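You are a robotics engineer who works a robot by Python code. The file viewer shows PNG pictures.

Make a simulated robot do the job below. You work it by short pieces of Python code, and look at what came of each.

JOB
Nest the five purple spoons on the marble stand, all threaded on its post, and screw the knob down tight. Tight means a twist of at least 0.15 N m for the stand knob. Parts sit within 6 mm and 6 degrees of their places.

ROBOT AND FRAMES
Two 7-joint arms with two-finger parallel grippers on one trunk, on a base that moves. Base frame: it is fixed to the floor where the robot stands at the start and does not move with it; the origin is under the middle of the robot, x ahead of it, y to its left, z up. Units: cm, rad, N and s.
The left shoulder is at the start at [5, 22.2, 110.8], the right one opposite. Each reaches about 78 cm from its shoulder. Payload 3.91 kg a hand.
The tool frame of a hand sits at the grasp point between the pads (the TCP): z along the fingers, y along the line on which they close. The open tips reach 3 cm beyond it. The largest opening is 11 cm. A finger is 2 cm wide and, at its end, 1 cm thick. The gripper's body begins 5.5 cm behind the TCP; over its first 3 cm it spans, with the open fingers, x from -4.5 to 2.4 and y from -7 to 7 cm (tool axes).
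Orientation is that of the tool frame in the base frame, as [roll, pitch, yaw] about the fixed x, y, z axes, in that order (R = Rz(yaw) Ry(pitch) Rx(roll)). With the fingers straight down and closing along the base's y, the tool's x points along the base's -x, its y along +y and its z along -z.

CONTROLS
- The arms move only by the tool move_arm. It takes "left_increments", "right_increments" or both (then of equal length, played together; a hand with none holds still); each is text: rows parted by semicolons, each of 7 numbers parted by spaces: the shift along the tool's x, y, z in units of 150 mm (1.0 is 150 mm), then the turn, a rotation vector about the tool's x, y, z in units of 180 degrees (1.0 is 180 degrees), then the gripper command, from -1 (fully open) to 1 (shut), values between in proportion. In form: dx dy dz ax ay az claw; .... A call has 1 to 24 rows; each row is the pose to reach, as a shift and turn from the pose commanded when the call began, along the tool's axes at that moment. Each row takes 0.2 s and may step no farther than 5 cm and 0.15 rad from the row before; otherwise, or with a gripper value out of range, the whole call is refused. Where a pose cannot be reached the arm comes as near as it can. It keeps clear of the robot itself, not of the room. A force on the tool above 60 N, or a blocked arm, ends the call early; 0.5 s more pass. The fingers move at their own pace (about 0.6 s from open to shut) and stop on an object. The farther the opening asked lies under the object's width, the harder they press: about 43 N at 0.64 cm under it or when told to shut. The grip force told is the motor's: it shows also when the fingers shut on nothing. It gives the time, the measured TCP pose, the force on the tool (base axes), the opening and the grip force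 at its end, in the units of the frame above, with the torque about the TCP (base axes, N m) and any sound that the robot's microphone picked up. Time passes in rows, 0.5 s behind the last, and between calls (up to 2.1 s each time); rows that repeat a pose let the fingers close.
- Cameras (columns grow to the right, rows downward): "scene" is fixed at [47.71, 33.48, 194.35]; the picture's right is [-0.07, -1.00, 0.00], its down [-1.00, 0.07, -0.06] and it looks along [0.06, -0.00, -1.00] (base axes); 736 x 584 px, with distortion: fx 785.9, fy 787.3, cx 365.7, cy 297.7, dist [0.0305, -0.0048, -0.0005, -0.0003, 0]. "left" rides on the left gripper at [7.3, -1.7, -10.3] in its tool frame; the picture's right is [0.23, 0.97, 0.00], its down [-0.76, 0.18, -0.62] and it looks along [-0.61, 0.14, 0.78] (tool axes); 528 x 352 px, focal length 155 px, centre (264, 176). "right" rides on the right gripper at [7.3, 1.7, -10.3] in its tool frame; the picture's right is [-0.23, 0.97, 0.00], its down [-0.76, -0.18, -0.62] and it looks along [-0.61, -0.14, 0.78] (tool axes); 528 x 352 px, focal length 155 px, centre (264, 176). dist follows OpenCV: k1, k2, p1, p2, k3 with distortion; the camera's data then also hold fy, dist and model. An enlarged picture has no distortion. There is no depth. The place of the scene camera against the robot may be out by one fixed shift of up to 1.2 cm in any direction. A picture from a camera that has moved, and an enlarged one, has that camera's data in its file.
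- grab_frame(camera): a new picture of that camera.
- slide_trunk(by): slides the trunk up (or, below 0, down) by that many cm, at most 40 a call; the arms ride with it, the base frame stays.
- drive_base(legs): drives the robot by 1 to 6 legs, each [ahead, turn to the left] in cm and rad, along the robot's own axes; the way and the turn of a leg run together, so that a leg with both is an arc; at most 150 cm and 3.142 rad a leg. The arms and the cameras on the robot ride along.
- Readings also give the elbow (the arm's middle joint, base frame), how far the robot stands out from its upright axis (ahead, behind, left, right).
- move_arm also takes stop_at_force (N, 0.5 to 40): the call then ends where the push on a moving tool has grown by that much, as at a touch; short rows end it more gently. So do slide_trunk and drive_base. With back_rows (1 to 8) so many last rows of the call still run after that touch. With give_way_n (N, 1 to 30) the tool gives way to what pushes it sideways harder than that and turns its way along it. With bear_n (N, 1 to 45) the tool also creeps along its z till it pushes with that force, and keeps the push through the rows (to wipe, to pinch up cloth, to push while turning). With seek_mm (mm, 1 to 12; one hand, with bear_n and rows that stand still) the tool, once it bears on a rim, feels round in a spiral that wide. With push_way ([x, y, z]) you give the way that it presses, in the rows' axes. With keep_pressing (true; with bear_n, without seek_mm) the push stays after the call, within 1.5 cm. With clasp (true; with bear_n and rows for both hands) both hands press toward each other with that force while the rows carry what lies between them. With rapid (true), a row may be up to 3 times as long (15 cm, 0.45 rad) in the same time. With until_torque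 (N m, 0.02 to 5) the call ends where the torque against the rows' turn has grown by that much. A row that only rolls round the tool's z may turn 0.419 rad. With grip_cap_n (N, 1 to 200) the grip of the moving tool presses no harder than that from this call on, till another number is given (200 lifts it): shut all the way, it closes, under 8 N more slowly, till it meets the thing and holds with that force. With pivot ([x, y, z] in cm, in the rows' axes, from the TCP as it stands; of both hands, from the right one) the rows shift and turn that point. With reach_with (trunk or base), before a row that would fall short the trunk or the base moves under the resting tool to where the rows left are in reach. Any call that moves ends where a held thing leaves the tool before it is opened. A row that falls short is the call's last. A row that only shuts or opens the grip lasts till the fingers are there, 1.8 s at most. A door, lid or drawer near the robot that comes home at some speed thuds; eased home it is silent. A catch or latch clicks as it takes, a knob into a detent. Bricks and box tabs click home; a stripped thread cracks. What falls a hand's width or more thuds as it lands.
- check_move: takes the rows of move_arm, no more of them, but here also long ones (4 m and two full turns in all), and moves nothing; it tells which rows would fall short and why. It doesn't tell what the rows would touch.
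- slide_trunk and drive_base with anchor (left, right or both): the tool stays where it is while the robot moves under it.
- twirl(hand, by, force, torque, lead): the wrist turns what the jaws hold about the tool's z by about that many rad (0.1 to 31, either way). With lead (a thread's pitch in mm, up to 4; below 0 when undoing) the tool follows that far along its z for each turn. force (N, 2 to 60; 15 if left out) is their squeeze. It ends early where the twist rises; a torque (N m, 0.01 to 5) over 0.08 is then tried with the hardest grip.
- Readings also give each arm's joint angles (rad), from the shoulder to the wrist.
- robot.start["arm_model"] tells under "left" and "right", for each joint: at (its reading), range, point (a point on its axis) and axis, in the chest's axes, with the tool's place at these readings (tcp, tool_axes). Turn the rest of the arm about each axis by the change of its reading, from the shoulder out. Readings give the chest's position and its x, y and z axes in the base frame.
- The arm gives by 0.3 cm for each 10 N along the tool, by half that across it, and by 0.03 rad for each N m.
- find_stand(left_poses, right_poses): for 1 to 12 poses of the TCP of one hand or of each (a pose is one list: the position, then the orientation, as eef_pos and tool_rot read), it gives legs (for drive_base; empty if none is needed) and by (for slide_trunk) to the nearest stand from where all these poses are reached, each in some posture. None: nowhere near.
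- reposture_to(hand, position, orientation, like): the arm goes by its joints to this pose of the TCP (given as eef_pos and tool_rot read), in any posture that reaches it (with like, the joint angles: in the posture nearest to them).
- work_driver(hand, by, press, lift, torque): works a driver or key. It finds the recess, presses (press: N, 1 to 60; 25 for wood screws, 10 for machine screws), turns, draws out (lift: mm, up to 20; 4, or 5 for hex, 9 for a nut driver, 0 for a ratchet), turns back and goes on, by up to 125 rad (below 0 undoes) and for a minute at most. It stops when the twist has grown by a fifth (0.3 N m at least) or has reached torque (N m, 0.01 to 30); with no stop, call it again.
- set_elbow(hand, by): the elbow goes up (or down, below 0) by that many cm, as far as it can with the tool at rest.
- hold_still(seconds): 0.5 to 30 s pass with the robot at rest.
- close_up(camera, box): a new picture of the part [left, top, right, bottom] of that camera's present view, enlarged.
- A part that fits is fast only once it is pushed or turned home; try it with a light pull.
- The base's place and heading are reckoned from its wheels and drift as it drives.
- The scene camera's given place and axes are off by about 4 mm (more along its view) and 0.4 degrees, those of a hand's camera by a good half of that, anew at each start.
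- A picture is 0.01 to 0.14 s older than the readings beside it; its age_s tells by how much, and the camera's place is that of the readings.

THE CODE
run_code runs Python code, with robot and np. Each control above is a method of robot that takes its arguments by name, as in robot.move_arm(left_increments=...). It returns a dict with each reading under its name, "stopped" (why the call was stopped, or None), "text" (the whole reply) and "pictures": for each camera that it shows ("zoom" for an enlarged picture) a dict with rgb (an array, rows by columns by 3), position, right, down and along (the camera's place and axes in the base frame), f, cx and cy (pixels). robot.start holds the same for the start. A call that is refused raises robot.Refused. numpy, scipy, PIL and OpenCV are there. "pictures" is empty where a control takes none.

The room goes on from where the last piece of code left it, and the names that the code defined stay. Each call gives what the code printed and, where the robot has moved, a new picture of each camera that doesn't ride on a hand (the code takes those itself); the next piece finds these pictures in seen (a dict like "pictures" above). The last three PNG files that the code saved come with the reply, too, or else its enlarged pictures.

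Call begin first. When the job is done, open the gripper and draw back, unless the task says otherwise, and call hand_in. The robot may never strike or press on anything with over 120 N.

Request:
begin()

```text
The code runs in /workdir/runs/start0.
clock: 0.0
left_eef_pos: [28.82, 28.37, 115.47]
left_tool_rot: [-3.141, -0.001, 3.142]
left_wrist_force: [-0.1, 0.1, 0.4]
left_torque: [-0.02, 0.0, -0.01]
left_grip_width: 11.02
left_grasp_force: 0.1
left_joint angles: [-0.04, 2.154, 0.644, 2.039, -0.777, 1.742, -2.391]
left_elbow: [7.11, 46.23, 127.98]
right_eef_pos: [40.26, -2.48, 113.06]
right_tool_rot: [-3.142, 0.001, 3.14]
right_wrist_force: [0.0, 0.0, -0.3]
right_torque: [-0.01, 0.0, -0.01]
right_grip_width: 10.99
right_grasp_force: 0.1
right_joint angles: [1.84, 0.239, -1.201, 1.497, -1.316, 2.011, -1.777]
right_elbow: [33.12, -27.31, 119.09]
trunk travel left (down, up): [-35.0, 13.2]
robot x, y, heading: [0.3, 0.07, 0.001]
stands out: [44.8, 29.3, 53.8, 34.2]
chest position: [0.05, -0.06, 110.86]
chest axes: [[1.0, 0.0, 0.0], [0.0, 1.0, 0.0], [0.0, 0.0, 1.0]]
at 0 s; pictures: scene
```

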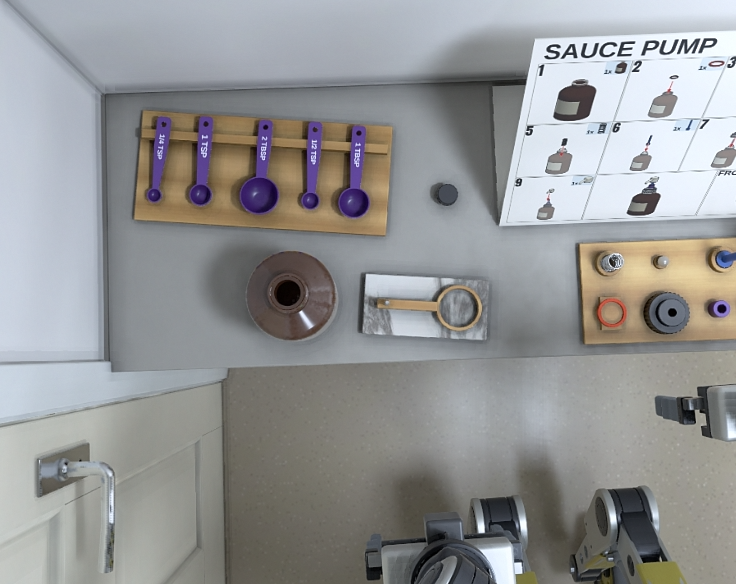

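```python
from PIL import Image
import json
def save(p,name): Image.fromarray(p['rgb']).save(name)
print({k:v for k,v in robot.start.items() if k not in('pictures',)})
for k,p in robot.start['pictures'].items(): print(k,{a:b for a,b in p.items() if a!='rgb'})
z1=robot.close_up(camera='scene',box=[120,90,400,250])['pictures']['zoom']; save(z1,'a.png')
z2=robot.close_up(camera='scene',box=[350,255,500,355])['pictures']['zoom']; save(z2,'b.png')
z3=robot.close_up(camera='scene',box=[400,160,490,230])['pictures']['zoom']; save(z3,'c.png')
print({a:b for a,b in z1.items() if a!='rgb'},z1['rgb'].shape)
```

```text
{'stopped': None, 'text': 'clock: 0.0\nleft_eef_pos: [28.82, 28.37, 115.47]\nleft_tool_rot: [-3.141, -0.001, 3.142]\nleft_wrist_force: [-0.1, 0.1, 0.4]\nleft_torque: [-0.02, 0.0, -0.01]\nleft_grip_width: 11.02\nleft_grasp_force: 0.1\nleft_joint angles: [-0.04, 2.154, 0.644, 2.039, -0.777, 1.742, -2.391]\nleft_elbow: [7.11, 46.23, 127.98]\nright_eef_pos: [40.26, -2.48, 113.06]\nright_tool_rot: [-3.142, 0.001, 3.14]\nright_wrist_force: [0.0, 0.0, -0.3]\nright_torque: [-0.01, 0.0, -0.01]\nright_grip_width: 10.99\nright_grasp_force: 0.1\nright_joint angles: [1.84, 0.239, -1.201, 1.497, -1.316, 2.011, -1.777]\nright_elbow: [33.12, -27.31, 119.09]\ntrunk travel left (down, up): [-35.0, 13.2]\nrobot x, y, heading: [0.3, 0.07, 0.001]\nstands out: [44.8, 29.3, 53.8, 34.2]\nchest position: [0.05, -0.06, 110.86]\nchest axes: [[1.0, 0.0, 0.0], [0.0, 1.0, 0.0], [0.0, 0.0, 1.0]]', 'clock': 0.0, 'left_eef_pos': [28.82, 28.37, 115.47], 'left_tool_rot': [-3.141, -0.001, 3.142], 'left_wrist_force': [-0.1, 0.1, 0.4], 'left_torque': [-0.02, 0.0, -0.01], 'left_grip_width': 11.02, 'left_grasp_force': 0.1, 'left_joint angles': [-0.04, 2.154, 0.644, 2.039, -0.777, 1.742, -2.391], 'left_elbow':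 [7.11, 46.23, 127.98], 'right_eef_pos': [40.26, -2.48, 113.06], 'right_tool_rot': [-3.142, 0.001, 3.14], 'right_wrist_force': [0.0, 0.0, -0.3], 'right_torque': [-0.01, 0.0, -0.01], 'right_grip_width': 10.99, 'right_grasp_force': 0.1, 'right_joint angles': [1.84, 0.239, -1.201, 1.497, -1.316, 2.011, -1.777], 'right_elbow': [33.12, -27.31, 119.09], 'trunk travel left (down, up)': [-35.0, 13.2], 'robot x, y, heading': [0.3, 0.07, 0.001], 'stands out': [44.8, 29.3, 53.8, 34.2], 'chest position': [0.05, -0.06, 110.86], 'chest axes': [[1.0, 0.0, 0.0], [0.0, 1.0, 0.0], [0.0, 0.0, 1.0]], 'arm_model': {'left': {'at': [-0.03997, 2.15391, 0.6449, 2.03872, -0.77597, 1.74254, -2.3911], 'range': [[-1.15192, 2.96706], [-0.40143, 2.56563], [-2.56563, 2.56563], [0.03491, 2.51327], [-2.86234, 2.86234], [-2.00713, 2.00713], [-3.00197, 3.00197]], 'point': [[5.0, 15.78, 0.0], [5.0, 22.22, 0.0], [5.2, 29.68, 4.91], [7.29, 46.41, 17.31], [14.71, 41.41, 20.29], [28.82, 28.25, 23.64], [28.82, 28.24, 18.14]], 'axis': [[0.0, -1.0, 0.0], [0.9992, 0.0, -0.0399], [-0.022, -0.8348, -0.5501], [0.574, 0.44, -0.6906], [-0.7207, 0.6719, -0.1709], [0.682, 0.7314, -0.0006], [0.0004, 0.0005, 1.0]], 'slides': [False, False, False, False, False, False, False], 'tcp': [28.82, 28.24, 4.64], 'tool_axes': [[-1.0, -0.0001, 0.0004], [-0.0001, 1.0, -0.0005], [-0.0004, -0.0005, -1.0]]}, 'right': {'at': [1.84028, 0.23894, -1.20061, 1.49802, -1.31598, 2.00992, -1.77587], 'range': [[-1.15192, 2.96706], [-0.40143, 2.56563], [-2.56563, 2.56563], [0.03491, 2.51327], [-2.86234, 2.86234], [-2.00713, 2.00713], [-3.00197, 3.00197]], 'point': [[5.0, -15.78, 0.0], [5.0, -22.22, 0.0], [13.36, -24.34, 2.31], [33.1, -27.46, 8.51], [36.65, -19.89, 12.89], [40.26, -2.54, 21.21], [40.26, -2.54, 15.71]], 'axis': [[0.0, -1.0, 0.0], [0.2662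, 0.0, -0.9639], [0.9365, -0.2367, 0.2586], [-0.3307, -0.3514, 0.8759], [0.1843, 0.8862, 0.4251], [-0.979, 0.2037, -0.0002], [0.0002, -0.0001, -1.0]], 'slides': [False, False, False, False, False, False, False], 'tcp': [40.27, -2.54, 2.21], 'tool_axes': [[-1.0, 0.0, -0.0002], [0.0, 1.0, -0.0001], [0.0002, -0.0001, -1.0]]}}}
scene {'position': array([ 47.71,  33.48, 194.35]), 'right': array([-0.0718, -0.9974,  0.    ]), 'down': array([-0.9953,  0.0716, -0.0649]), 'along': array([ 0.0648, -0.0047, -0.9979]), 'f': 785.9, 'cx': 365.7, 'cy': 297.7, 'fy': 787.3, 'dist': array([ 0.0305, -0.0048, -0.0005, -0.0003,  0.    ]), 'model': 'radial', 'age_s': 0.019}
right {'position': array([ 33.  ,  -0.81, 123.2 ]), 'right': array([2.271e-01, 9.738e-01, 9.000e-04]), 'down': array([ 0.7603, -0.1778,  0.6247]), 'along': array([ 0.6086, -0.1413, -0.7808]), 'f': 154.6, 'cx': 264.0, 'cy': 176.0, 'age_s': 0.024}
left {'position': array([ 21.5 ,  26.56, 125.63]), 'right': array([-0.2271,  0.9738, -0.001 ]), 'down': array([0.7608, 0.1781, 0.624 ]), 'along': array([ 0.6079,  0.141 , -0.7814]), 'f': 154.6, 'cx': 264.0, 'cy': 176.0, 'age_s': 0.039}
{'position': array([ 47.71,  33.48, 194.35]), 'right': array([-0.0718, -0.9974,  0.    ]), 'down': array([-0.9953,  0.0716, -0.0649]), 'along': array([ 0.0648, -0.0047, -0.9979]), 'f': 2071.8, 'cx': 645.4, 'cy': 626.1, 'age_s': 0.019} (582, 736, 3)
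at 0 s; pictures: a.png, b.png, c.png
```

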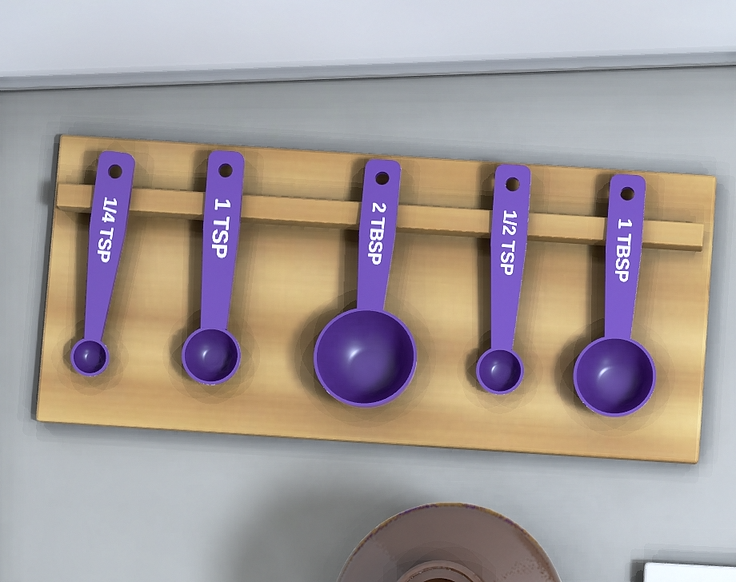

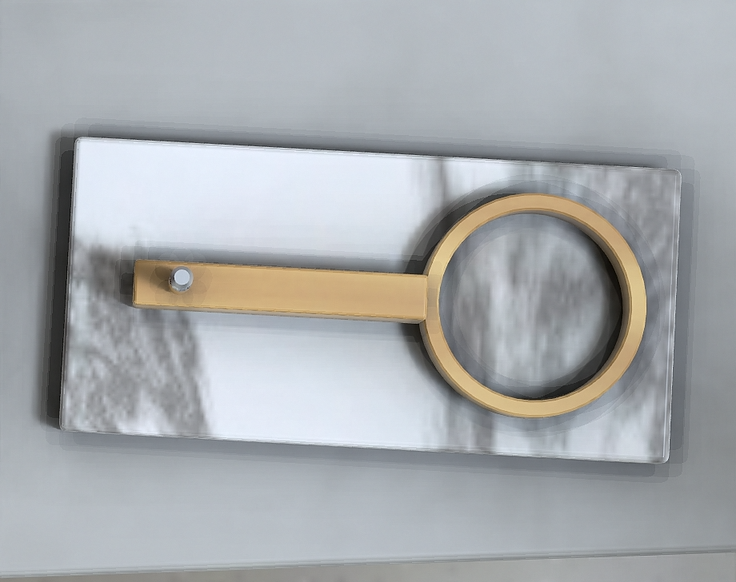

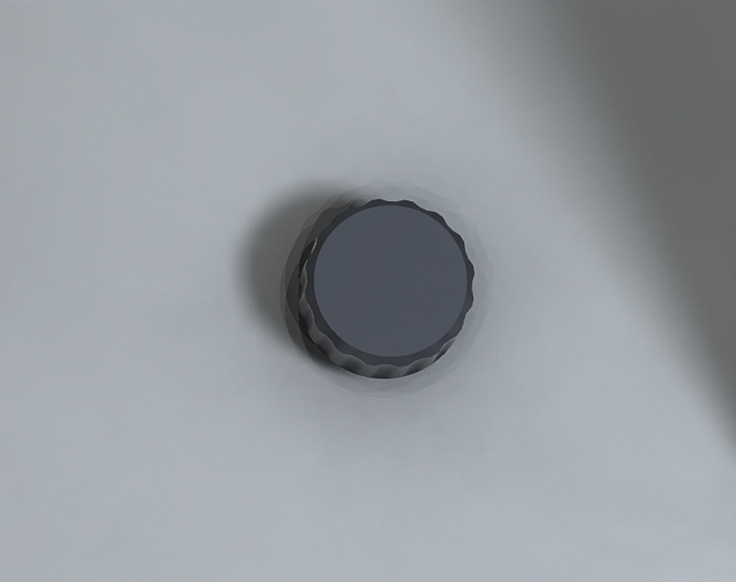

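```python
for c in ['left','right']:
    p=robot.grab_frame(camera=c)['pictures'][c]
    Image.fromarray(p['rgb']).resize((1056,704),Image.LANCZOS).save(c+'.png')
    print({a:b for a,b in p.items() if a!='rgb'})
```

```text
{'position': array([ 21.5 ,  26.56, 125.63]), 'right': array([-0.2271,  0.9738, -0.001 ]), 'down': array([0.7608, 0.1781, 0.624 ]), 'along': array([ 0.6079,  0.141 , -0.7814]), 'f': 154.6, 'cx': 264.0, 'cy': 176.0, 'age_s': 0.039}
{'position': array([ 33.  ,  -0.81, 123.2 ]), 'right': array([2.271e-01, 9.738e-01, 9.000e-04]), 'down': array([ 0.7603, -0.1778,  0.6247]), 'along': array([ 0.6086, -0.1413, -0.7808]), 'f': 154.6, 'cx': 264.0, 'cy': 176.0, 'age_s': 0.024}
at 0 s; pictures: left.png, right.png
```

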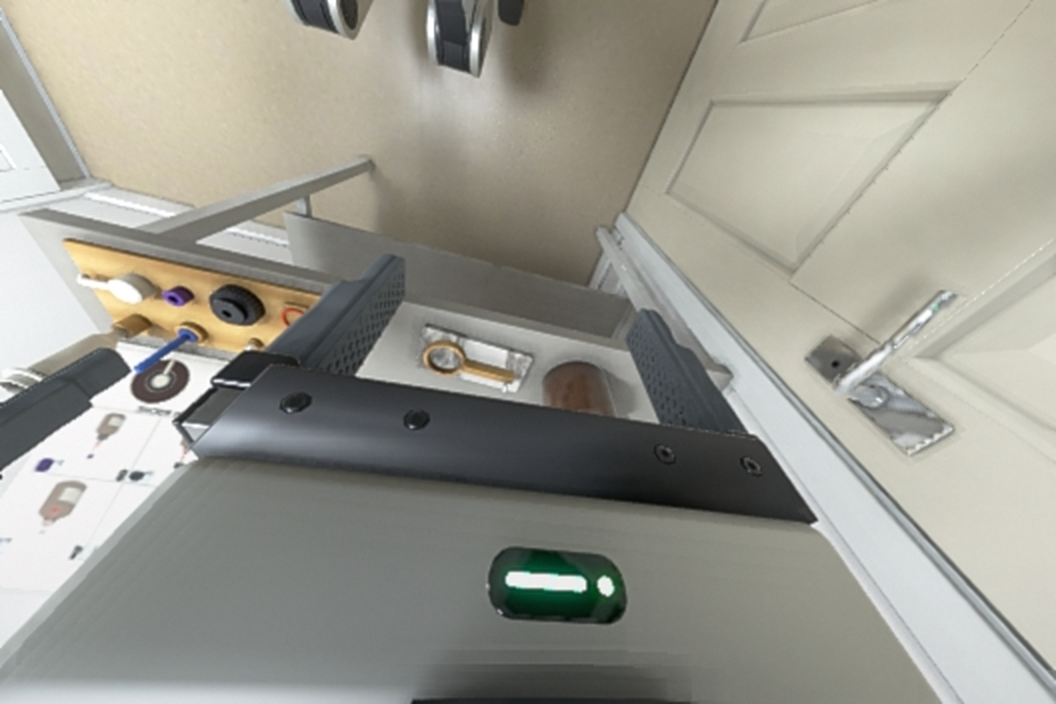

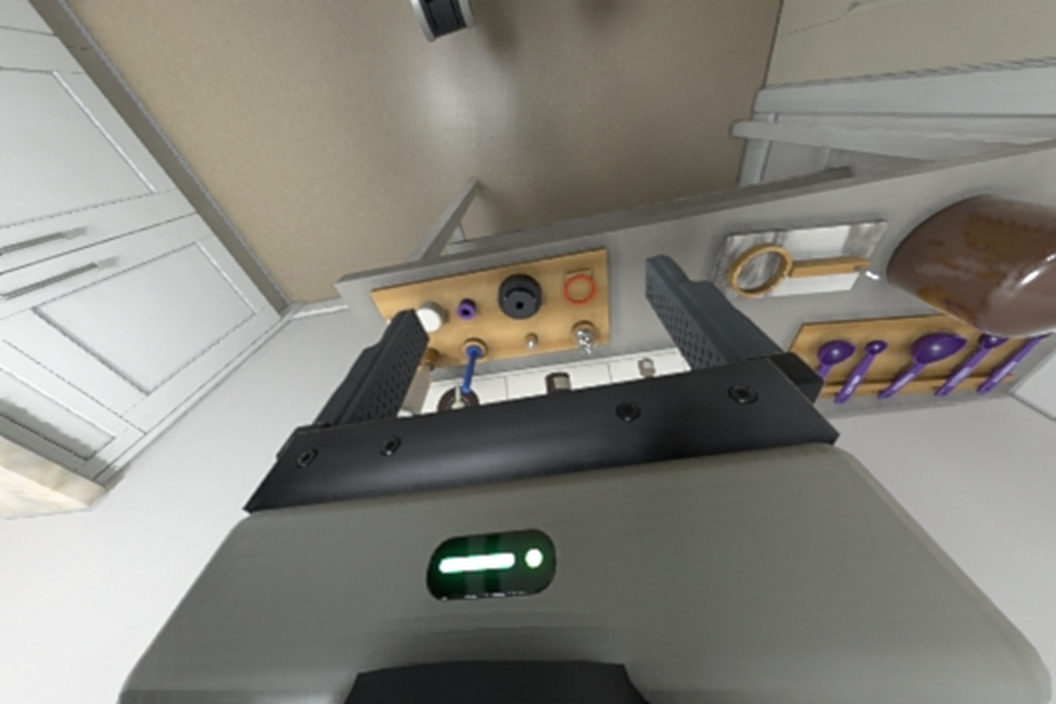

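```python
import cv2
from scipy.spatial.transform import Rotation as Rot
def ray(p,u,v):
    if 'dist' in p and p['dist'] is not None:
        K=np.array([[p['f'],0,p['cx']],[0,p.get('fy',p['f']),p['cy']],[0,0,1]])
        x,y=cv2.undistortPoints(np.array([[[u,v]]],float),K,np.array(p['dist']))[0,0]
    else:
        x=(u-p['cx'])/p['f']; y=(v-p['cy'])/p.get('fy',p['f'])
    d=x*np.array(p['right'])+y*np.array(p['down'])+np.array(p['along'])
    return np.array(p['position']),d/np.linalg.norm(d)
def onz(p,u,v,z):
    o,d=ray(p,u,v); return o+d*(z-o[2])/d[2]
def tri(obs):
    A=np.zeros((3,3));b=np.zeros(3);rs=[]
    for p,u,v in obs:
        o,d=ray(p,u,v);M=np.eye(3)-np.outer(d,d);A+=M;b+=M@o;rs.append((o,M))
    X=np.linalg.solve(A,b)
    return X,[round(float(np.linalg.norm(M@(X-o))),2) for o,M in rs]
def proj(p,X):
    d=np.array(X)-p['position']; z=d@p['along']
    return np.array([p['cx']+p['f']*(d@p['right'])/z, p['cy']+p.get('fy',p['f'])*(d@p['down'])/z])
def zoom(cam,box,name=None):
    z=robot.close_up(camera=cam,box=[int(round(b)) for b in box])['pictures']['zoom']
    if name: save(z,name)
    return z
np.set_printoptions(precision=2,suppress=True)
r1=zoom('right',[350,90,460,165],'a.png')
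r2=zoom('right',[390,140,528,220],'b.png')
l1=zoom('left',[195,150,315,215],'c.png')
```

```text
at 0 s; pictures: a.png, b.png, c.png
```

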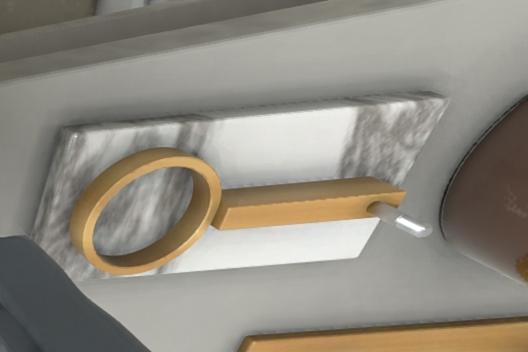

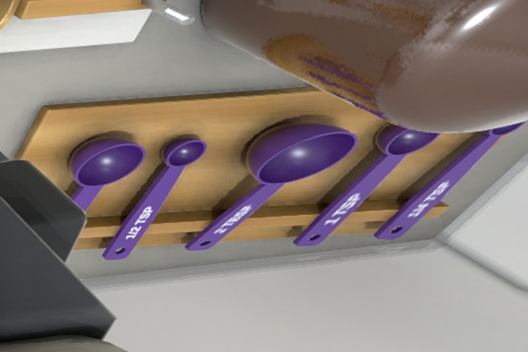

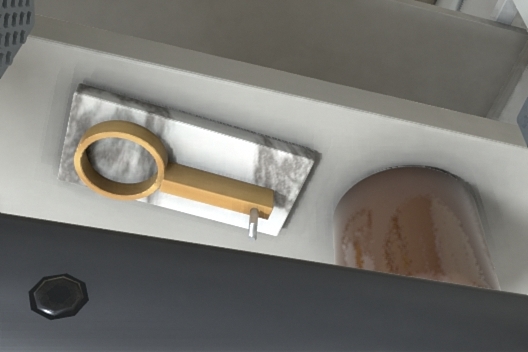

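```python
print('post top',tri([(z2,182,276),(r1,428,231),(l1,253,237)]))
print('post base',tri([(z2,180,281),(r1,373,208),(l1,255,211)]))
print('slab near-left',tri([(z2,60,430),(r1,447,97),(l1,314,156)]))
print('slab near-right',tri([(z2,668,462),(r1,66,128),(l1,78,90)]))
print('slab far-left',tri([(z2,76,138),(r1,358,257),(l1,277,236)]))
print('ring',tri([(z2,536,303),(r1,149,219),(l1,118,165)]))
for n,a,b in [('1/2 hole',(512,184),(121,250)),('2T hole',(382,178),(206,243)),('1t hole',(225,170),(315,237)),('1/4 hole',(115,171),(396,232)),('1T bowl',(614,376),(108,163)),('1/2 bowl',(499,371),(185,153)),('2T bowl',(365,357),(302,154))]:
    print(n,tri([(z1,*a),(r2,*b)]))
```

```text
post top (array([53.74, 30.39, 94.63]), [0.29, 0.4, 0.26])
post base (array([53.82, 30.36, 92.03]), [0.35, 0.45, 0.29])
slab near-left (array([50.23, 33.75, 89.59]), [0.43, 0.57, 0.21])
slab near-right (array([48.14, 17.6 , 89.56]), [0.43, 0.36, 0.47])
slab far-left (array([58.  , 32.76, 89.95]), [0.33, 0.44, 0.23])
ring (array([52.51, 20.92, 91.36]), [0.28, 0.37, 0.26])
1/2 hole (array([77.48, 37.95, 91.08]), [0.26, 0.26])
2T hole (array([78.4 , 44.49, 90.83]), [0.33, 0.33])
1t hole (array([79.42, 52.38, 90.9 ]), [0.39, 0.39])
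1/4 hole (array([79.81, 57.86, 91.1 ]), [0.5, 0.5])
1T bowl (array([67.31, 33.5 , 91.15]), [0.26, 0.26])
1/2 bowl (array([68.21, 39.24, 90.44]), [0.37, 0.37])
2T bowl (array([69.17, 45.9 , 91.37]), [0.3, 0.3])
at 0 s; pictures: none, as the robot has not moved
```

```python
S={'last':robot.start,'grip':{'left':-1.0,'right':-1.0}}
def upd(r):
    if 'left_eef_pos' in r: S['last']=r
    return r
def pose(h):
    r=S['last']; return np.array(r[h+'_eef_pos'],float), Rot.from_euler('xyz',r[h+'_tool_rot']).as_matrix()
def gw(w): return float(np.clip(1-w/5.5,-1,1))
def toolR(xdir_deg,tilt_deg=0):
    # tool x horizontal heading xdir; fingers lean toward that heading by tilt (body leans away)
    a=np.radians(xdir_deg);t=np.radians(tilt_deg)
    h=np.array([np.cos(a),np.sin(a),0]);up=np.array([0,0,1.])
    z=-up*np.cos(t)+h*np.sin(t); x=h*np.cos(t)+up*np.sin(t); y=np.cross(z,x)
    return np.c_[x,y,z]
def eul(R): return [float(v) for v in Rot.from_matrix(R).as_euler('xyz')]
def mkrows(h,pos,R,grip=None,step=2.5,rstep=0.09,hold=0,n=None):
    p0,R0=pose(h)
    if pos is None: pos=p0
    if R is None: R=R0
    dp=R0.T@(np.array(pos,float)-p0); rv=Rot.from_matrix(R0.T@R).as_rotvec()
    if n is None: n=max(1,int(np.ceil(max(np.linalg.norm(dp)/step,np.linalg.norm(rv)/rstep))))
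    g=S['grip'][h] if grip is None else grip
    rows=[list(dp*(i/n)/15)+list(rv*(i/n)/np.pi)+[g] for i in range(1,n+1)]
    rows+= [rows[-1]]*hold
    return rows,g
def txt(rows): return '; '.join(' '.join('%.6f'%v for v in r) for r in rows)
def brief(r,h):
    print(h,'t',r['clock'],'pos',r[h+'_eef_pos'],'rot',r[h+'_tool_rot'],'F',r[h+'_wrist_force'],'T',r[h+'_torque'],'w',r[h+'_grip_width'],'gf',r[h+'_grasp_force'],'elb',r[h+'_elbow'],'q',r[h+'_joint angles'],'stop',r['stopped'])
    extra=[l for l in r['text'].split('\n') if not l.startswith(('clock','left_','right_','trunk travel','robot x','stands out','chest'))]
    if extra: print('   ',extra)
def goto(h,pos=None,R=None,grip=None,step=2.5,rstep=0.09,hold=0,quiet=False,**kw):
    while True:
        rows,g=mkrows(h,pos,R,grip,step,rstep,hold)
        last=len(rows)<=24
        r=upd(getattr(robot,'move_arm')(**{h+'_increments':txt(rows[:24] if last else rows[:20])},**kw)); S['grip'][h]=g
        if last or r['stopped']: break
    if not quiet or r['stopped']: brief(r,h)
    return r
def check(h,pos,R):
    rows,g=mkrows(h,pos,R,None,n=12)
    r=robot.check_move(**{h+'_increments':txt(rows)}); print(r['text']); return r
def grab(c,name=None,s=2):
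    p=robot.grab_frame(camera=c)['pictures'][c]
    if name: Image.fromarray(p['rgb']).resize((p['rgb'].shape[1]*s,p['rgb'].shape[0]*s),Image.LANCZOS).save(name)
    return p
print(toolR(180,0))
r=goto('left',[36,33,119],toolR(180,-25))
pL=grab('left','a.png')
```

```text
[[-1.  0. -0.]
 [ 0.  1.  0.]
 [ 0.  0. -1.]]
left t 1.5 pos [36.13, 32.99, 119.14] rot [-3.14, 0.439, -3.141] F [-0.4, -0.2, -0.2] T [0.02, 0.03, -0.02] w 11.02 gf 0.0 elb [6.47, 48.29, 125.14] q [0.023, 2.026, 0.641, 1.96, -1.117, 1.571, -2.519] stop None
    ["left joints allow a turn about the tool's z of: [0.524, -5.76]"]
at 2 s; pictures: scene, a.png
```

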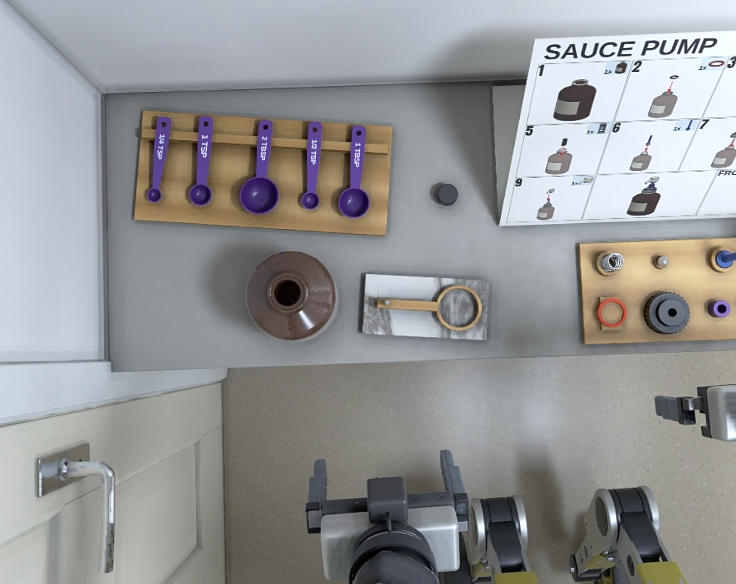

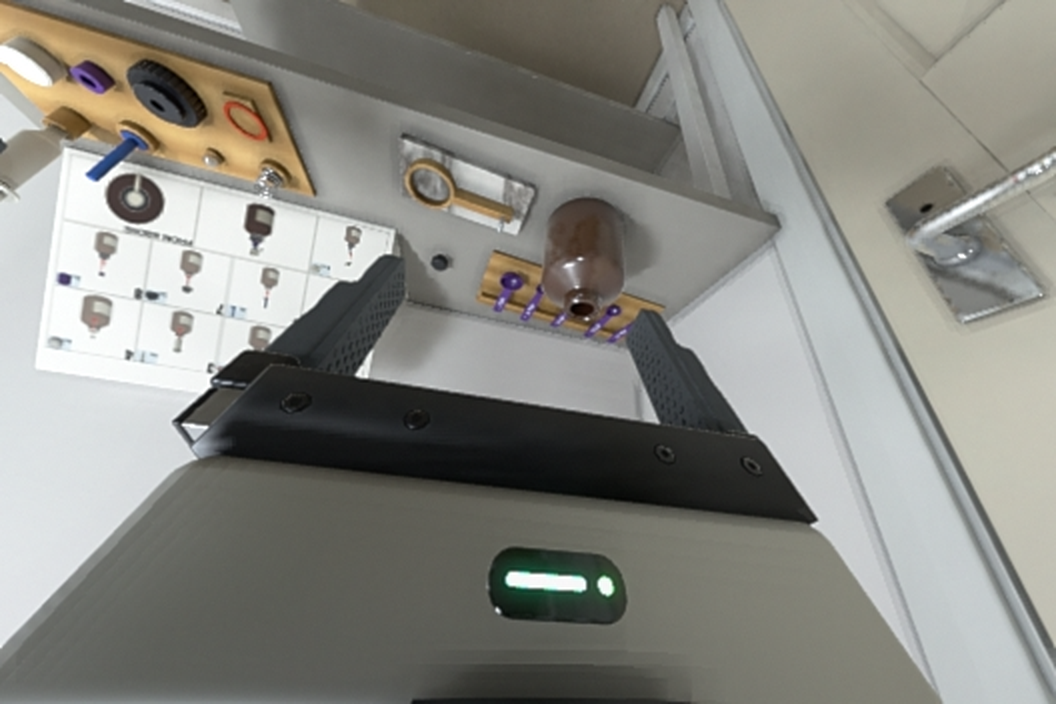

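```python
l2=zoom('left',[235,90,345,175],'a.png')
z4=zoom('scene',[230,240,350,350],'b.png')
l3=zoom('left',[190,60,290,145],'c.png')
```

```text
at 2 s; pictures: a.png, b.png, c.png
```

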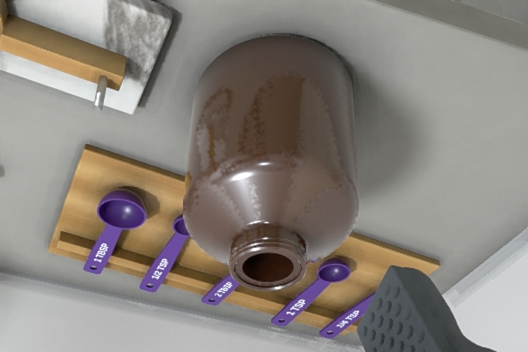

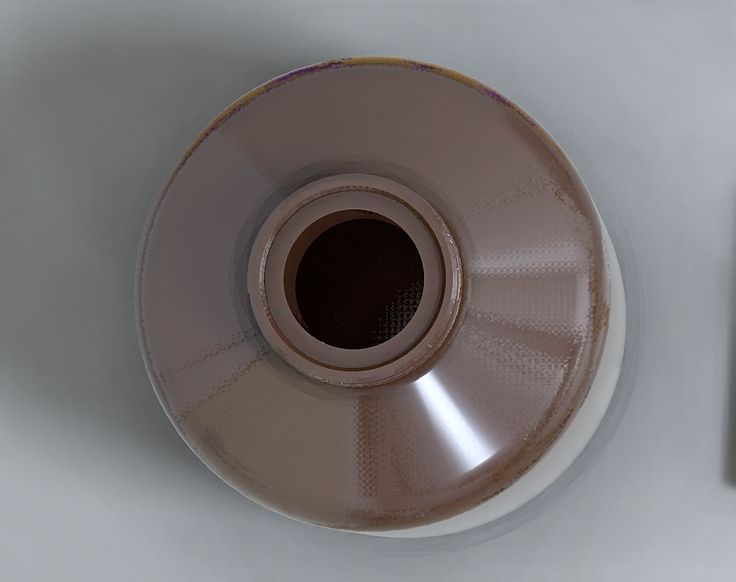

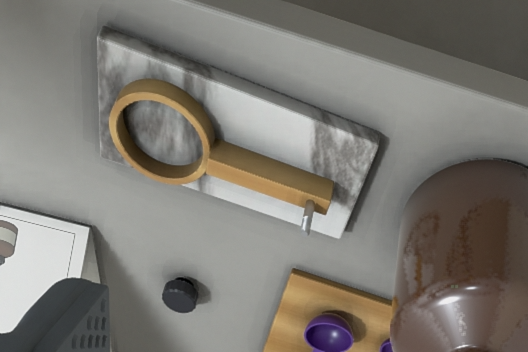

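```python
print('mouth',tri([(z4,354,279),(l2,267,267)]))
print('r', (605-137)/2/z4['f']*(194.35-104), (440-265)/2/z4['f']*86)
print('knob',tri([(z3,391,281),(l3,178,299)]), 'dia',178/z3['f']*104)
print('post',tri([(z2,182,276),(l3,306,231),(l2,98,107)]))
for nm,uv in [('table far-left',(107,94)),('far',(490,82)),('near-left',(112,371)),('near right',(730,351))]:
    print(nm,onz(seen['scene'],*uv,88.5))
poses=[]
for p,xd,t in [([75.5,57.5,95],0,20),([74,44.5,95],0,20),([73,33,95],0,20),([53.5,26.5,96],84,20),([53.5,26.5,106],84,20),([53.8,30.4,99],180,0),([67,22,93],180,0)]:
    poses.append(p+eul(toolR(xd,t)))
r=robot.find_stand(left_poses=poses); print(r['text'])
```

```text
mouth (array([ 54.9 ,  42.09, 102.78]), [0.03, 0.03])
r 5.0736501079913605 1.8058555315574754
knob (array([67.56, 21.21, 90.33]), [0.17, 0.17]) dia 2.8798108335148256
post (array([53.44, 30.56, 94.84]), [0.21, 0.13, 0.08])
table far-left [84.85 66.2  88.5 ]
far [82.83 13.88 88.5 ]
near-left [47.23 67.51 88.5 ]
near right [ 43.97 -15.05  88.5 ]
legs: [[0.0, 0.588], [27.04, 0.0], [0.0, -0.588]]
by: 0.0
at 2 s; pictures: scene
```

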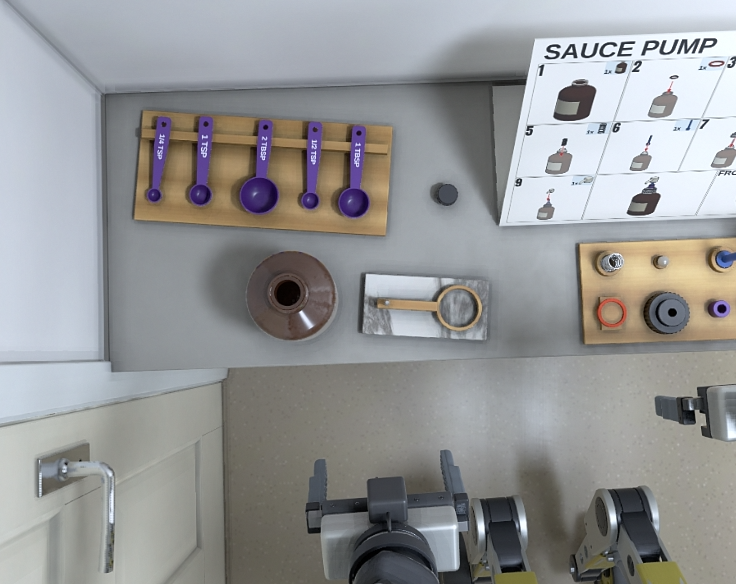

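```python
from scipy.optimize import least_squares
AM=robot.start['arm_model']
def fk(h,q):
    m=AM[h];R=np.eye(3);t=np.zeros(3);pts=[]
    for i in range(7):
        p=np.array(m['point'][i]);a=np.array(m['axis'][i]);a=a/np.linalg.norm(a)
        pts.append(R@p+t)
        Ri=cv2.Rodrigues(a*(q[i]-m['at'][i]))[0]
        t=t+R@(p-Ri@p);R=R@Ri
    return R@np.array(m['tcp'])+t,R@np.array(m['tool_axes']).T,pts
def ik(h,pos,R,chest,head=0,q0=None,tries=1,w=0.3):
    Rb=Rot.from_euler('z',head).as_matrix();pl=Rb.T@(np.array(pos)-chest);Rl=Rb.T@R
    rg=np.array(AM[h]['range']);mid=rg.mean(1);half=(rg[:,1]-rg[:,0])/2
    def f(q):
        p,Rq,_=fk(h,q)
        return np.r_[(p-pl),30*cv2.Rodrigues(Rl.T@Rq)[0].ravel(),w*((q-mid)/half)**3]
    out=[]
    for k in range(tries):
        qs=np.array(q0) if (q0 is not None and k==0) else mid+half*np.random.uniform(-.8,.8,7)
        s=least_squares(f,np.clip(qs,rg[:,0]+1e-3,rg[:,1]-1e-3),bounds=(rg[:,0],rg[:,1]),max_nfev=60)
        e=np.linalg.norm(s.fun[:6]);mar=np.minimum(s.x-rg[:,0],rg[:,1]-s.x).min()
        out.append((e,mar,s.x,Rb@fk(h,s.x)[2][3]+chest))
    return out
print(fk('left',S['last']['left_joint angles'])[0]+S['last']['chest position'])
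tg=[([75.5,57.5,95],0,20),([74,44.5,95],0,20),([73,33,95],0,20),([53.5,26.5,96],84,20),([53.8,30.4,99],84,0),([67,22,93],0,0)]
for chest in [(15,0,111),(20,5,111),(20,5,122),(22,12,118)]:
    print('chest',chest)
    for p,xd,t in tg:
        o=ik('left',p,toolR(xd,t),np.array(chest,float),q0=[1,1,0.5,1,-0.8,1.5,0.7],tries=3)
        o.sort(key=lambda a:(a[0]>0.2,-a[1] if a[0]<0.2 else a[0]))
        print('  ',p,'e %.2f mar %.2f'%o[0][:2],o[0][2],o[0][3])
```

```text
[ 36.12  32.94 119.09]
chest (15, 0, 111)
   [75.5, 57.5, 95] e 1.46 mar 0.11 [ 1.63  0.55  1.82  0.15  1.52  1.29 -0.72] [ 44.28  39.53 111.89]
   [74, 44.5, 95] e 0.00 mar 0.73 [ 1.58  0.96 -1.51  1.06 -1.64  1.28  0.11] [ 38.69  45.47 111.24]
   [73, 33, 95] e 0.00 mar 0.71 [ 1.61  0.9  -1.57  1.38 -1.71  1.3   0.49] [ 39.98  44.36 111.83]
   [53.5, 26.5, 96] e 0.00 mar 0.32 [ 2.01  0.91 -1.99  2.08 -1.56  1.68  2.58] [ 38.27  44.52 118.67]
   [53.8, 30.4, 99] e 0.00 mar 0.37 [-0.53  2.2   0.5   1.98 -1.11  1.27  2.12] [ 30.66  45.81 125.82]
   [67, 22, 93] e 0.00 mar 0.52 [ 1.72  0.68 -1.77  1.42 -1.44  1.49  0.72] [ 44.12  39.48 114.19]
chest (20, 5, 111)
   [75.5, 57.5, 95] e 0.00 mar 0.71 [ 1.55  1.09 -1.46  0.99 -1.59  1.29 -0.1 ] [ 40.61  52.64 110.93]
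   [74, 44.5, 95] e 0.00 mar 0.70 [ 1.56  1.11 -1.5   1.48 -1.71  1.31  0.38] [ 39.98  53.02 111.06]
   [73, 33, 95] e 0.00 mar 0.68 [ 1.64  0.96 -1.6   1.69 -1.77  1.33  0.75] [ 43.57  50.54 112.16]
   [53.5, 26.5, 96] e 0.01 mar 0.08 [-0.82  2.48  0.85  2.25 -1.34  1.41  2.79] [ 43.75  44.23 126.79]
   [53.8, 30.4, 99] e 0.00 mar 0.30 [-0.47  2.21  0.55  2.21 -1.12  1.23  2.35] [ 34.99  50.49 126.76]
   [67, 22, 93] e 0.00 mar 0.54 [ 1.75  0.68 -1.78  1.67 -1.44  1.46  0.96] [ 49.05  44.44 114.86]
chest (20, 5, 122)
   [75.5, 57.5, 95] e 0.00 mar 0.89 [ 1.26  1.04 -1.37  0.93 -1.61  1.08 -0.14] [ 41.02  51.94 117.25]
   [74, 44.5, 95] e 0.00 mar 0.91 [ 1.26  1.08 -1.42  1.43 -1.83  1.1   0.4 ] [ 40.14  52.51 117.4 ]
   [73, 33, 95] e 0.00 mar 0.85 [ 1.33  0.94 -1.54  1.64 -1.97  1.16  0.78] [ 43.67  50.05 117.52]
   [53.5, 26.5, 96] e 0.00 mar 0.30 [ 1.65  0.78 -1.97  2.21  1.33 -1.6  -0.22] [ 47.42  46.88 122.99]
   [53.8, 30.4, 99] e 0.00 mar 0.28 [ 1.45  1.2  -1.59  2.24 -1.69  1.49  2.51] [ 37.63  54.21 120.44]
   [67, 22, 93] e 0.00 mar 0.66 [ 1.44  0.66 -1.72  1.61 -1.68  1.35  0.97] [ 49.44  43.97 118.52]
chest (22, 12, 118)
   [75.5, 57.5, 95] e 0.00 mar 0.85 [ 1.32  1.16 -1.39  1.35 -1.72  1.16  0.2 ] [ 40.39  60.71 115.  ]
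   [74, 44.5, 95] e 0.00 mar 0.79 [ 1.39  1.07 -1.5   1.68 -1.88  1.21  0.66] [ 42.85  59.34 115.22]
   [73, 33, 95] e 0.00 mar 0.73 [ 1.49  0.84 -1.63  1.79 -1.95  1.27  1.01] [ 48.22  55.11 116.17]
   [53.5, 26.5, 96] e 0.00 mar 0.30 [ 1.84  0.5  -2.    2.22  1.58 -1.54 -0.01] [ 53.23  46.88 124.46]
   [53.8, 30.4, 99] e 0.01 mar 0.19 [ 1.74  0.98 -1.76  2.32 -1.53  1.47  2.8 ] [ 45.07  57.79 120.8 ]
   [67, 22, 93] e 0.00 mar 0.63 [ 1.57  0.51 -1.77  1.67 -1.59  1.37  1.16] [ 53.91  47.11 117.68]
at 2 s; pictures: none, as the robot has not moved
```

```python
r=upd(robot.slide_trunk(by=9)); print(r['text'])
r=goto('right',[30,-20,122],toolR(180,15))
pR=grab('right','a.png')
print(S['last']['stands out'])
```

```text
clock: 3.1
left_eef_pos: [35.93, 32.94, 127.97]
left_tool_rot: [-3.141, 0.436, 3.141]
left_wrist_force: [0.1, -0.1, -0.6]
left_torque: [-0.02, -0.02, 0.01]
left_grip_width: 11.02
left_grasp_force: 0.0
left_joint angles: [0.026, 2.03, 0.641, 1.962, -1.114, 1.573, -2.515]
left_elbow: [6.15, 48.25, 133.9]
right_eef_pos: [40.28, -2.57, 121.87]
right_tool_rot: [-3.142, 0.001, 3.14]
right_wrist_force: [0.6, 0.4, -0.1]
right_torque: [0.0, 0.02, 0.0]
right_grip_width: 10.99
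right_grasp_force: 0.0
right_joint angles: [1.843, 0.241, -1.204, 1.497, -1.312, 2.007, -1.777]
right_elbow: [32.98, -27.69, 128.22]
trunk travel left (down, up): [-44.0, 4.2]
robot x, y, heading: [0.3, 0.07, 0.001]
stands out: [44.8, 29.3, 55.6, 34.2]
chest position: [0.06, -0.08, 119.64]
chest axes: [[1.0, 0.0, -0.0001], [0.0, 1.0, 0.0], [0.0001, 0.0, 1.0]]
right t 5.4 pos [30.0, -19.94, 122.39] rot [3.141, -0.26, 3.14] F [0.4, -0.4, 0.7] T [0.01, 0.01, 0.03] w 10.99 gf 0.1 elb [21.37, -44.06, 131.63] q [2.208, 0.883, -1.602, 1.934, -0.764, 1.95, -1.937] stop None
    ["right joints allow a turn about the tool's z of: [5.411, -1.047]"]
[40.0, 29.3, 55.7, 50.1]
at 5 s; pictures: scene, a.png
```

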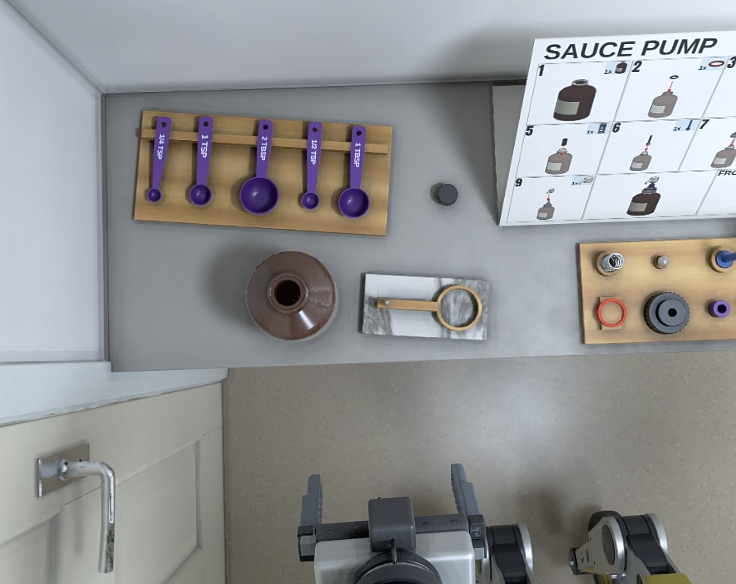

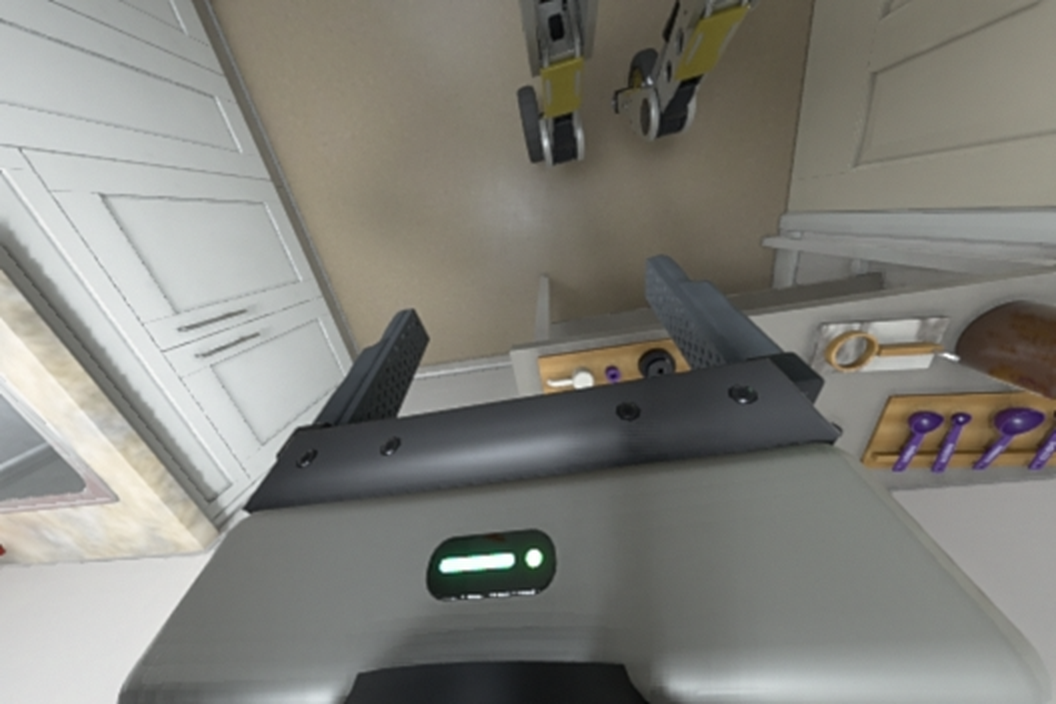

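```python
r=upd(robot.drive_base(legs=[[0,0.25],[19.3,0],[0,-0.25]])); print(r['text'])
pL=grab('left','a.png')
```

```text
clock: 8.9
left_eef_pos: [54.77, 37.33, 127.94]
left_tool_rot: [3.141, 0.438, 3.132]
left_wrist_force: [0.4, -0.1, -0.2]
left_torque: [-0.05, 0.04, -0.01]
left_grip_width: 11.02
left_grasp_force: 0.0
left_joint angles: [0.026, 2.028, 0.639, 1.963, -1.115, 1.573, -2.515]
left_elbow: [24.96, 53.07, 133.81]
right_eef_pos: [48.3, -15.6, 122.22]
right_tool_rot: [3.139, -0.265, 3.131]
right_wrist_force: [0.0, 0.0, -1.0]
right_torque: [-0.03, -0.01, -0.01]
right_grip_width: 10.99
right_grasp_force: 0.1
right_joint angles: [2.203, 0.883, -1.6, 1.934, -0.763, 1.95, -1.936]
right_elbow: [39.69, -39.13, 131.85]
trunk travel left (down, up): [-44.0, 4.2]
robot x, y, heading: [18.65, 4.47, -0.007]
stands out: [40.1, 29.3, 55.6, 50.1]
chest position: [18.48, 4.69, 119.77]
chest axes: [[1.0, -0.0094, 0.0], [0.0094, 1.0, 0.0002], [0.0, -0.0002, 1.0]]
at 9 s; pictures: scene, a.png
```

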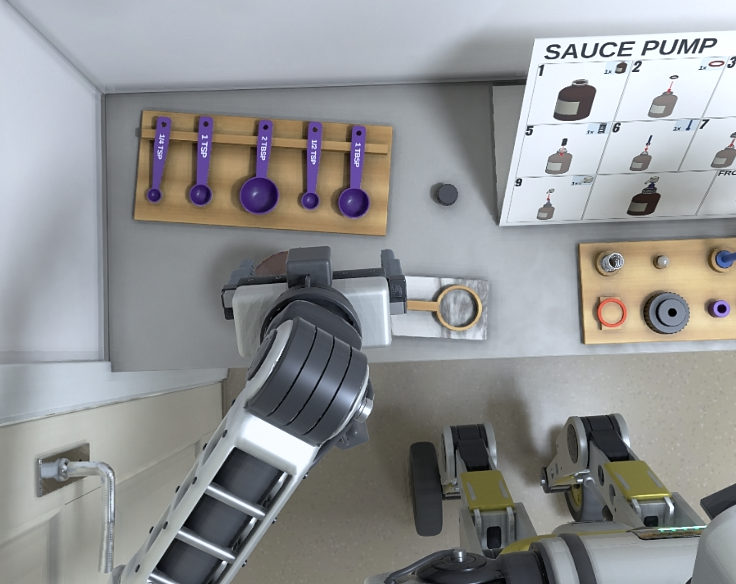

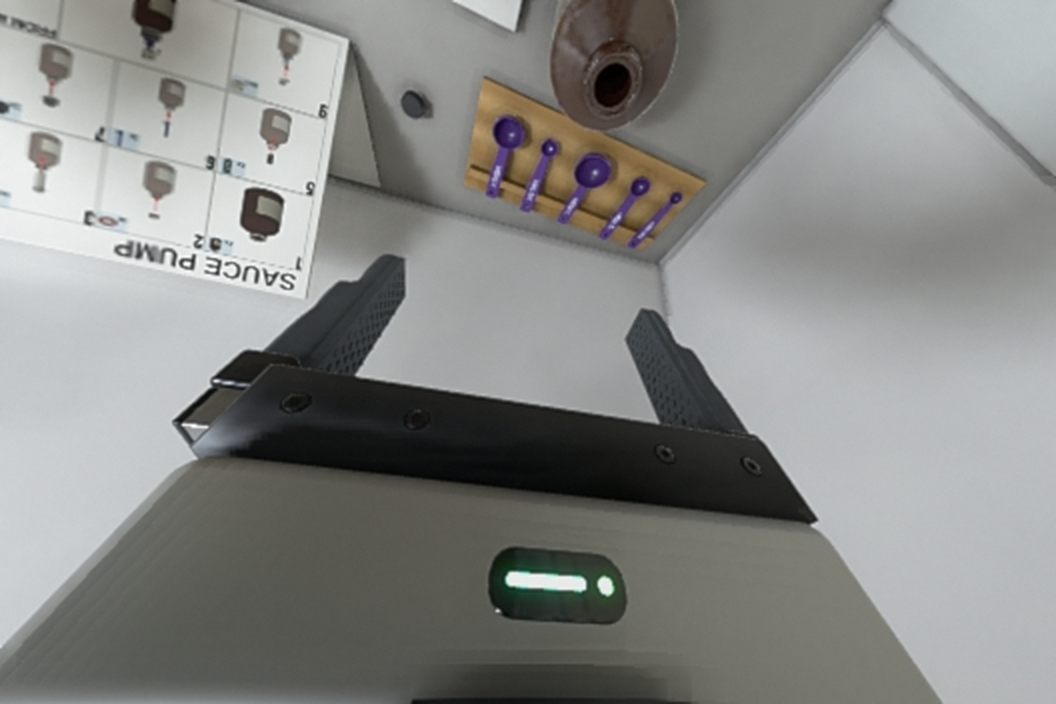

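```python
r=goto('left',[55,28,119],toolR(180,0),rstep=0.12)
r=goto('left',[55,28,119],toolR(270,0),rstep=0.13)
r=goto('left',[57,28,117],toolR(360,0),rstep=0.13)
pL=grab('left','a.png')
```

```text
left t 10.6 pos [55.12, 27.92, 119.0] rot [3.136, 0.001, 3.136] F [1.0, -0.3, 1.0] T [0.0, -0.02, -0.04] w 11.02 gf 0.0 elb [33.26, 46.71, 140.46] q [-0.361, 2.372, 0.684, 1.948, -0.827, 1.452, -2.384] stop None
    ["left joints allow a turn about the tool's z of: [0.698, -5.411]"]
left t 13.6 pos [54.86, 27.88, 119.03] rot [3.141, -0.007, -1.565] F [0.1, 0.6, 0.0] T [0.01, 0.02, 0.03] w 11.02 gf 0.0 elb [33.02, 46.88, 139.98] q [-0.349, 2.365, 0.672, 1.951, -0.819, 1.449, -0.812] stop None
    ["left joints allow a turn about the tool's z of: [2.443, -4.014]"]
left t 16.7 pos [57.15, 28.25, 117.02] rot [3.139, -0.002, 0.001] F [-0.3, 0.2, -0.5] T [-0.03, 0.02, 0.0] w 11.02 gf 0.1 elb [34.76, 46.28, 139.67] q [-0.431, 2.388, 0.665, 1.909, -0.859, 1.4, 0.731] stop None
    ["left joints allow a turn about the tool's z of: [4.014, -2.443]"]
at 17 s; pictures: scene, a.png
```

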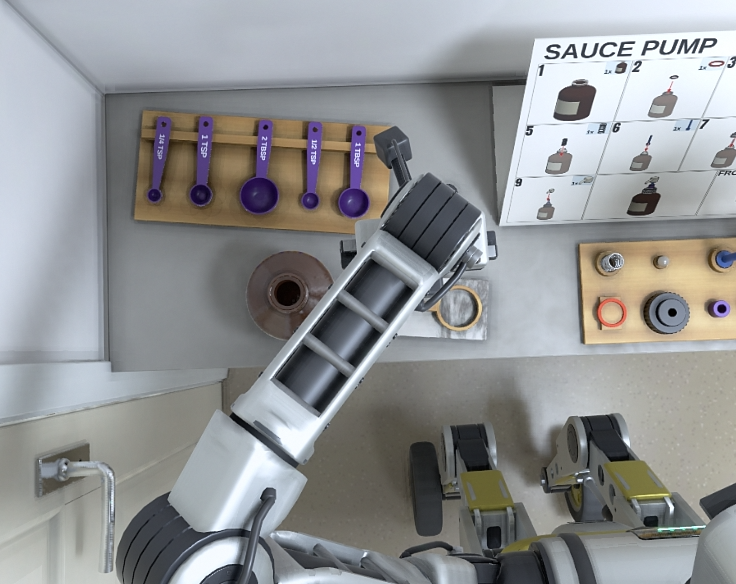

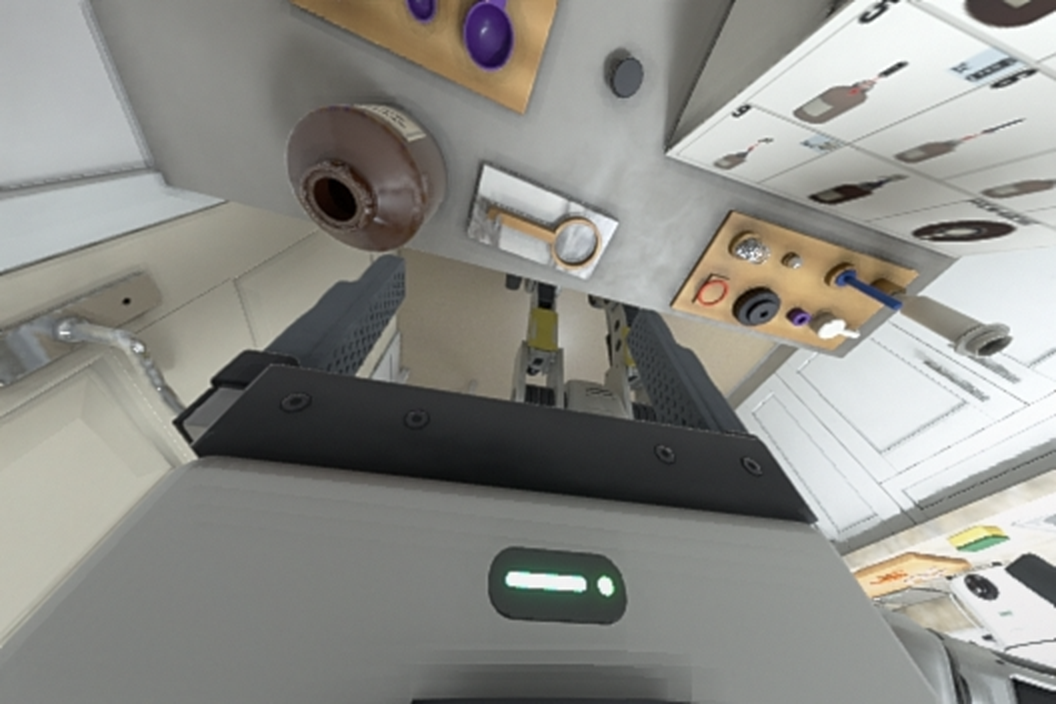

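```python
def zoomat(cam,X,half,name=None,p=None):
    if p is None: p=grab(cam)
    u,v=proj(p,X); H,W=p['rgb'].shape[:2]
    hw=half*W/H
    u=np.clip(u,hw,W-hw); v=np.clip(v,half,H-half)
    return zoom(cam,[u-hw,v-half,u+hw,v+half],name)
def up2(p,name,s=2): Image.fromarray(p['rgb']).resize((p['rgb'].shape[1]*s,p['rgb'].shape[0]*s),Image.BICUBIC).save(name)
r=goto('left',[55,27,112],toolR(84,10),grip=gw(3.0),rstep=0.12)
r=goto('left',[53.5,25,104],toolR(84,20))
pA=grab('left','a.png')
A1=zoomat('left',[53.6,30.4,93],29,p=pA); up2(A1,'b.png')
A2=zoomat('left',[53,25,91.5],50,p=pA); up2(A2,'c.png')
```

```text
left t 19.8 pos [55.01, 26.95, 112.04] rot [-3.136, -0.176, 1.465] F [0.5, -0.4, 0.9] T [0.0, 0.02, -0.04] w 3.03 gf 0.0 elb [37.49, 45.38, 138.93] q [-0.553, 2.426, 0.744, 2.086, -1.058, 1.379, 2.452] stop None
    ["left joints allow a turn about the tool's z of: [5.585, -0.524]"]
left t 21.2 pos [53.46, 25.01, 103.96] rot [-3.138, -0.349, 1.462] F [-0.2, 0.4, -0.1] T [-0.01, 0.01, -0.03] w 3.03 gf 0.1 elb [43.94, 42.3, 135.78] q [-0.855, 2.539, 0.846, 2.192, -1.337, 1.381, 2.794] stop None
    ["left joints allow a turn about the tool's z of: [5.76, -0.175]"]
at 21 s; pictures: scene, a.png, b.png, c.png
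```

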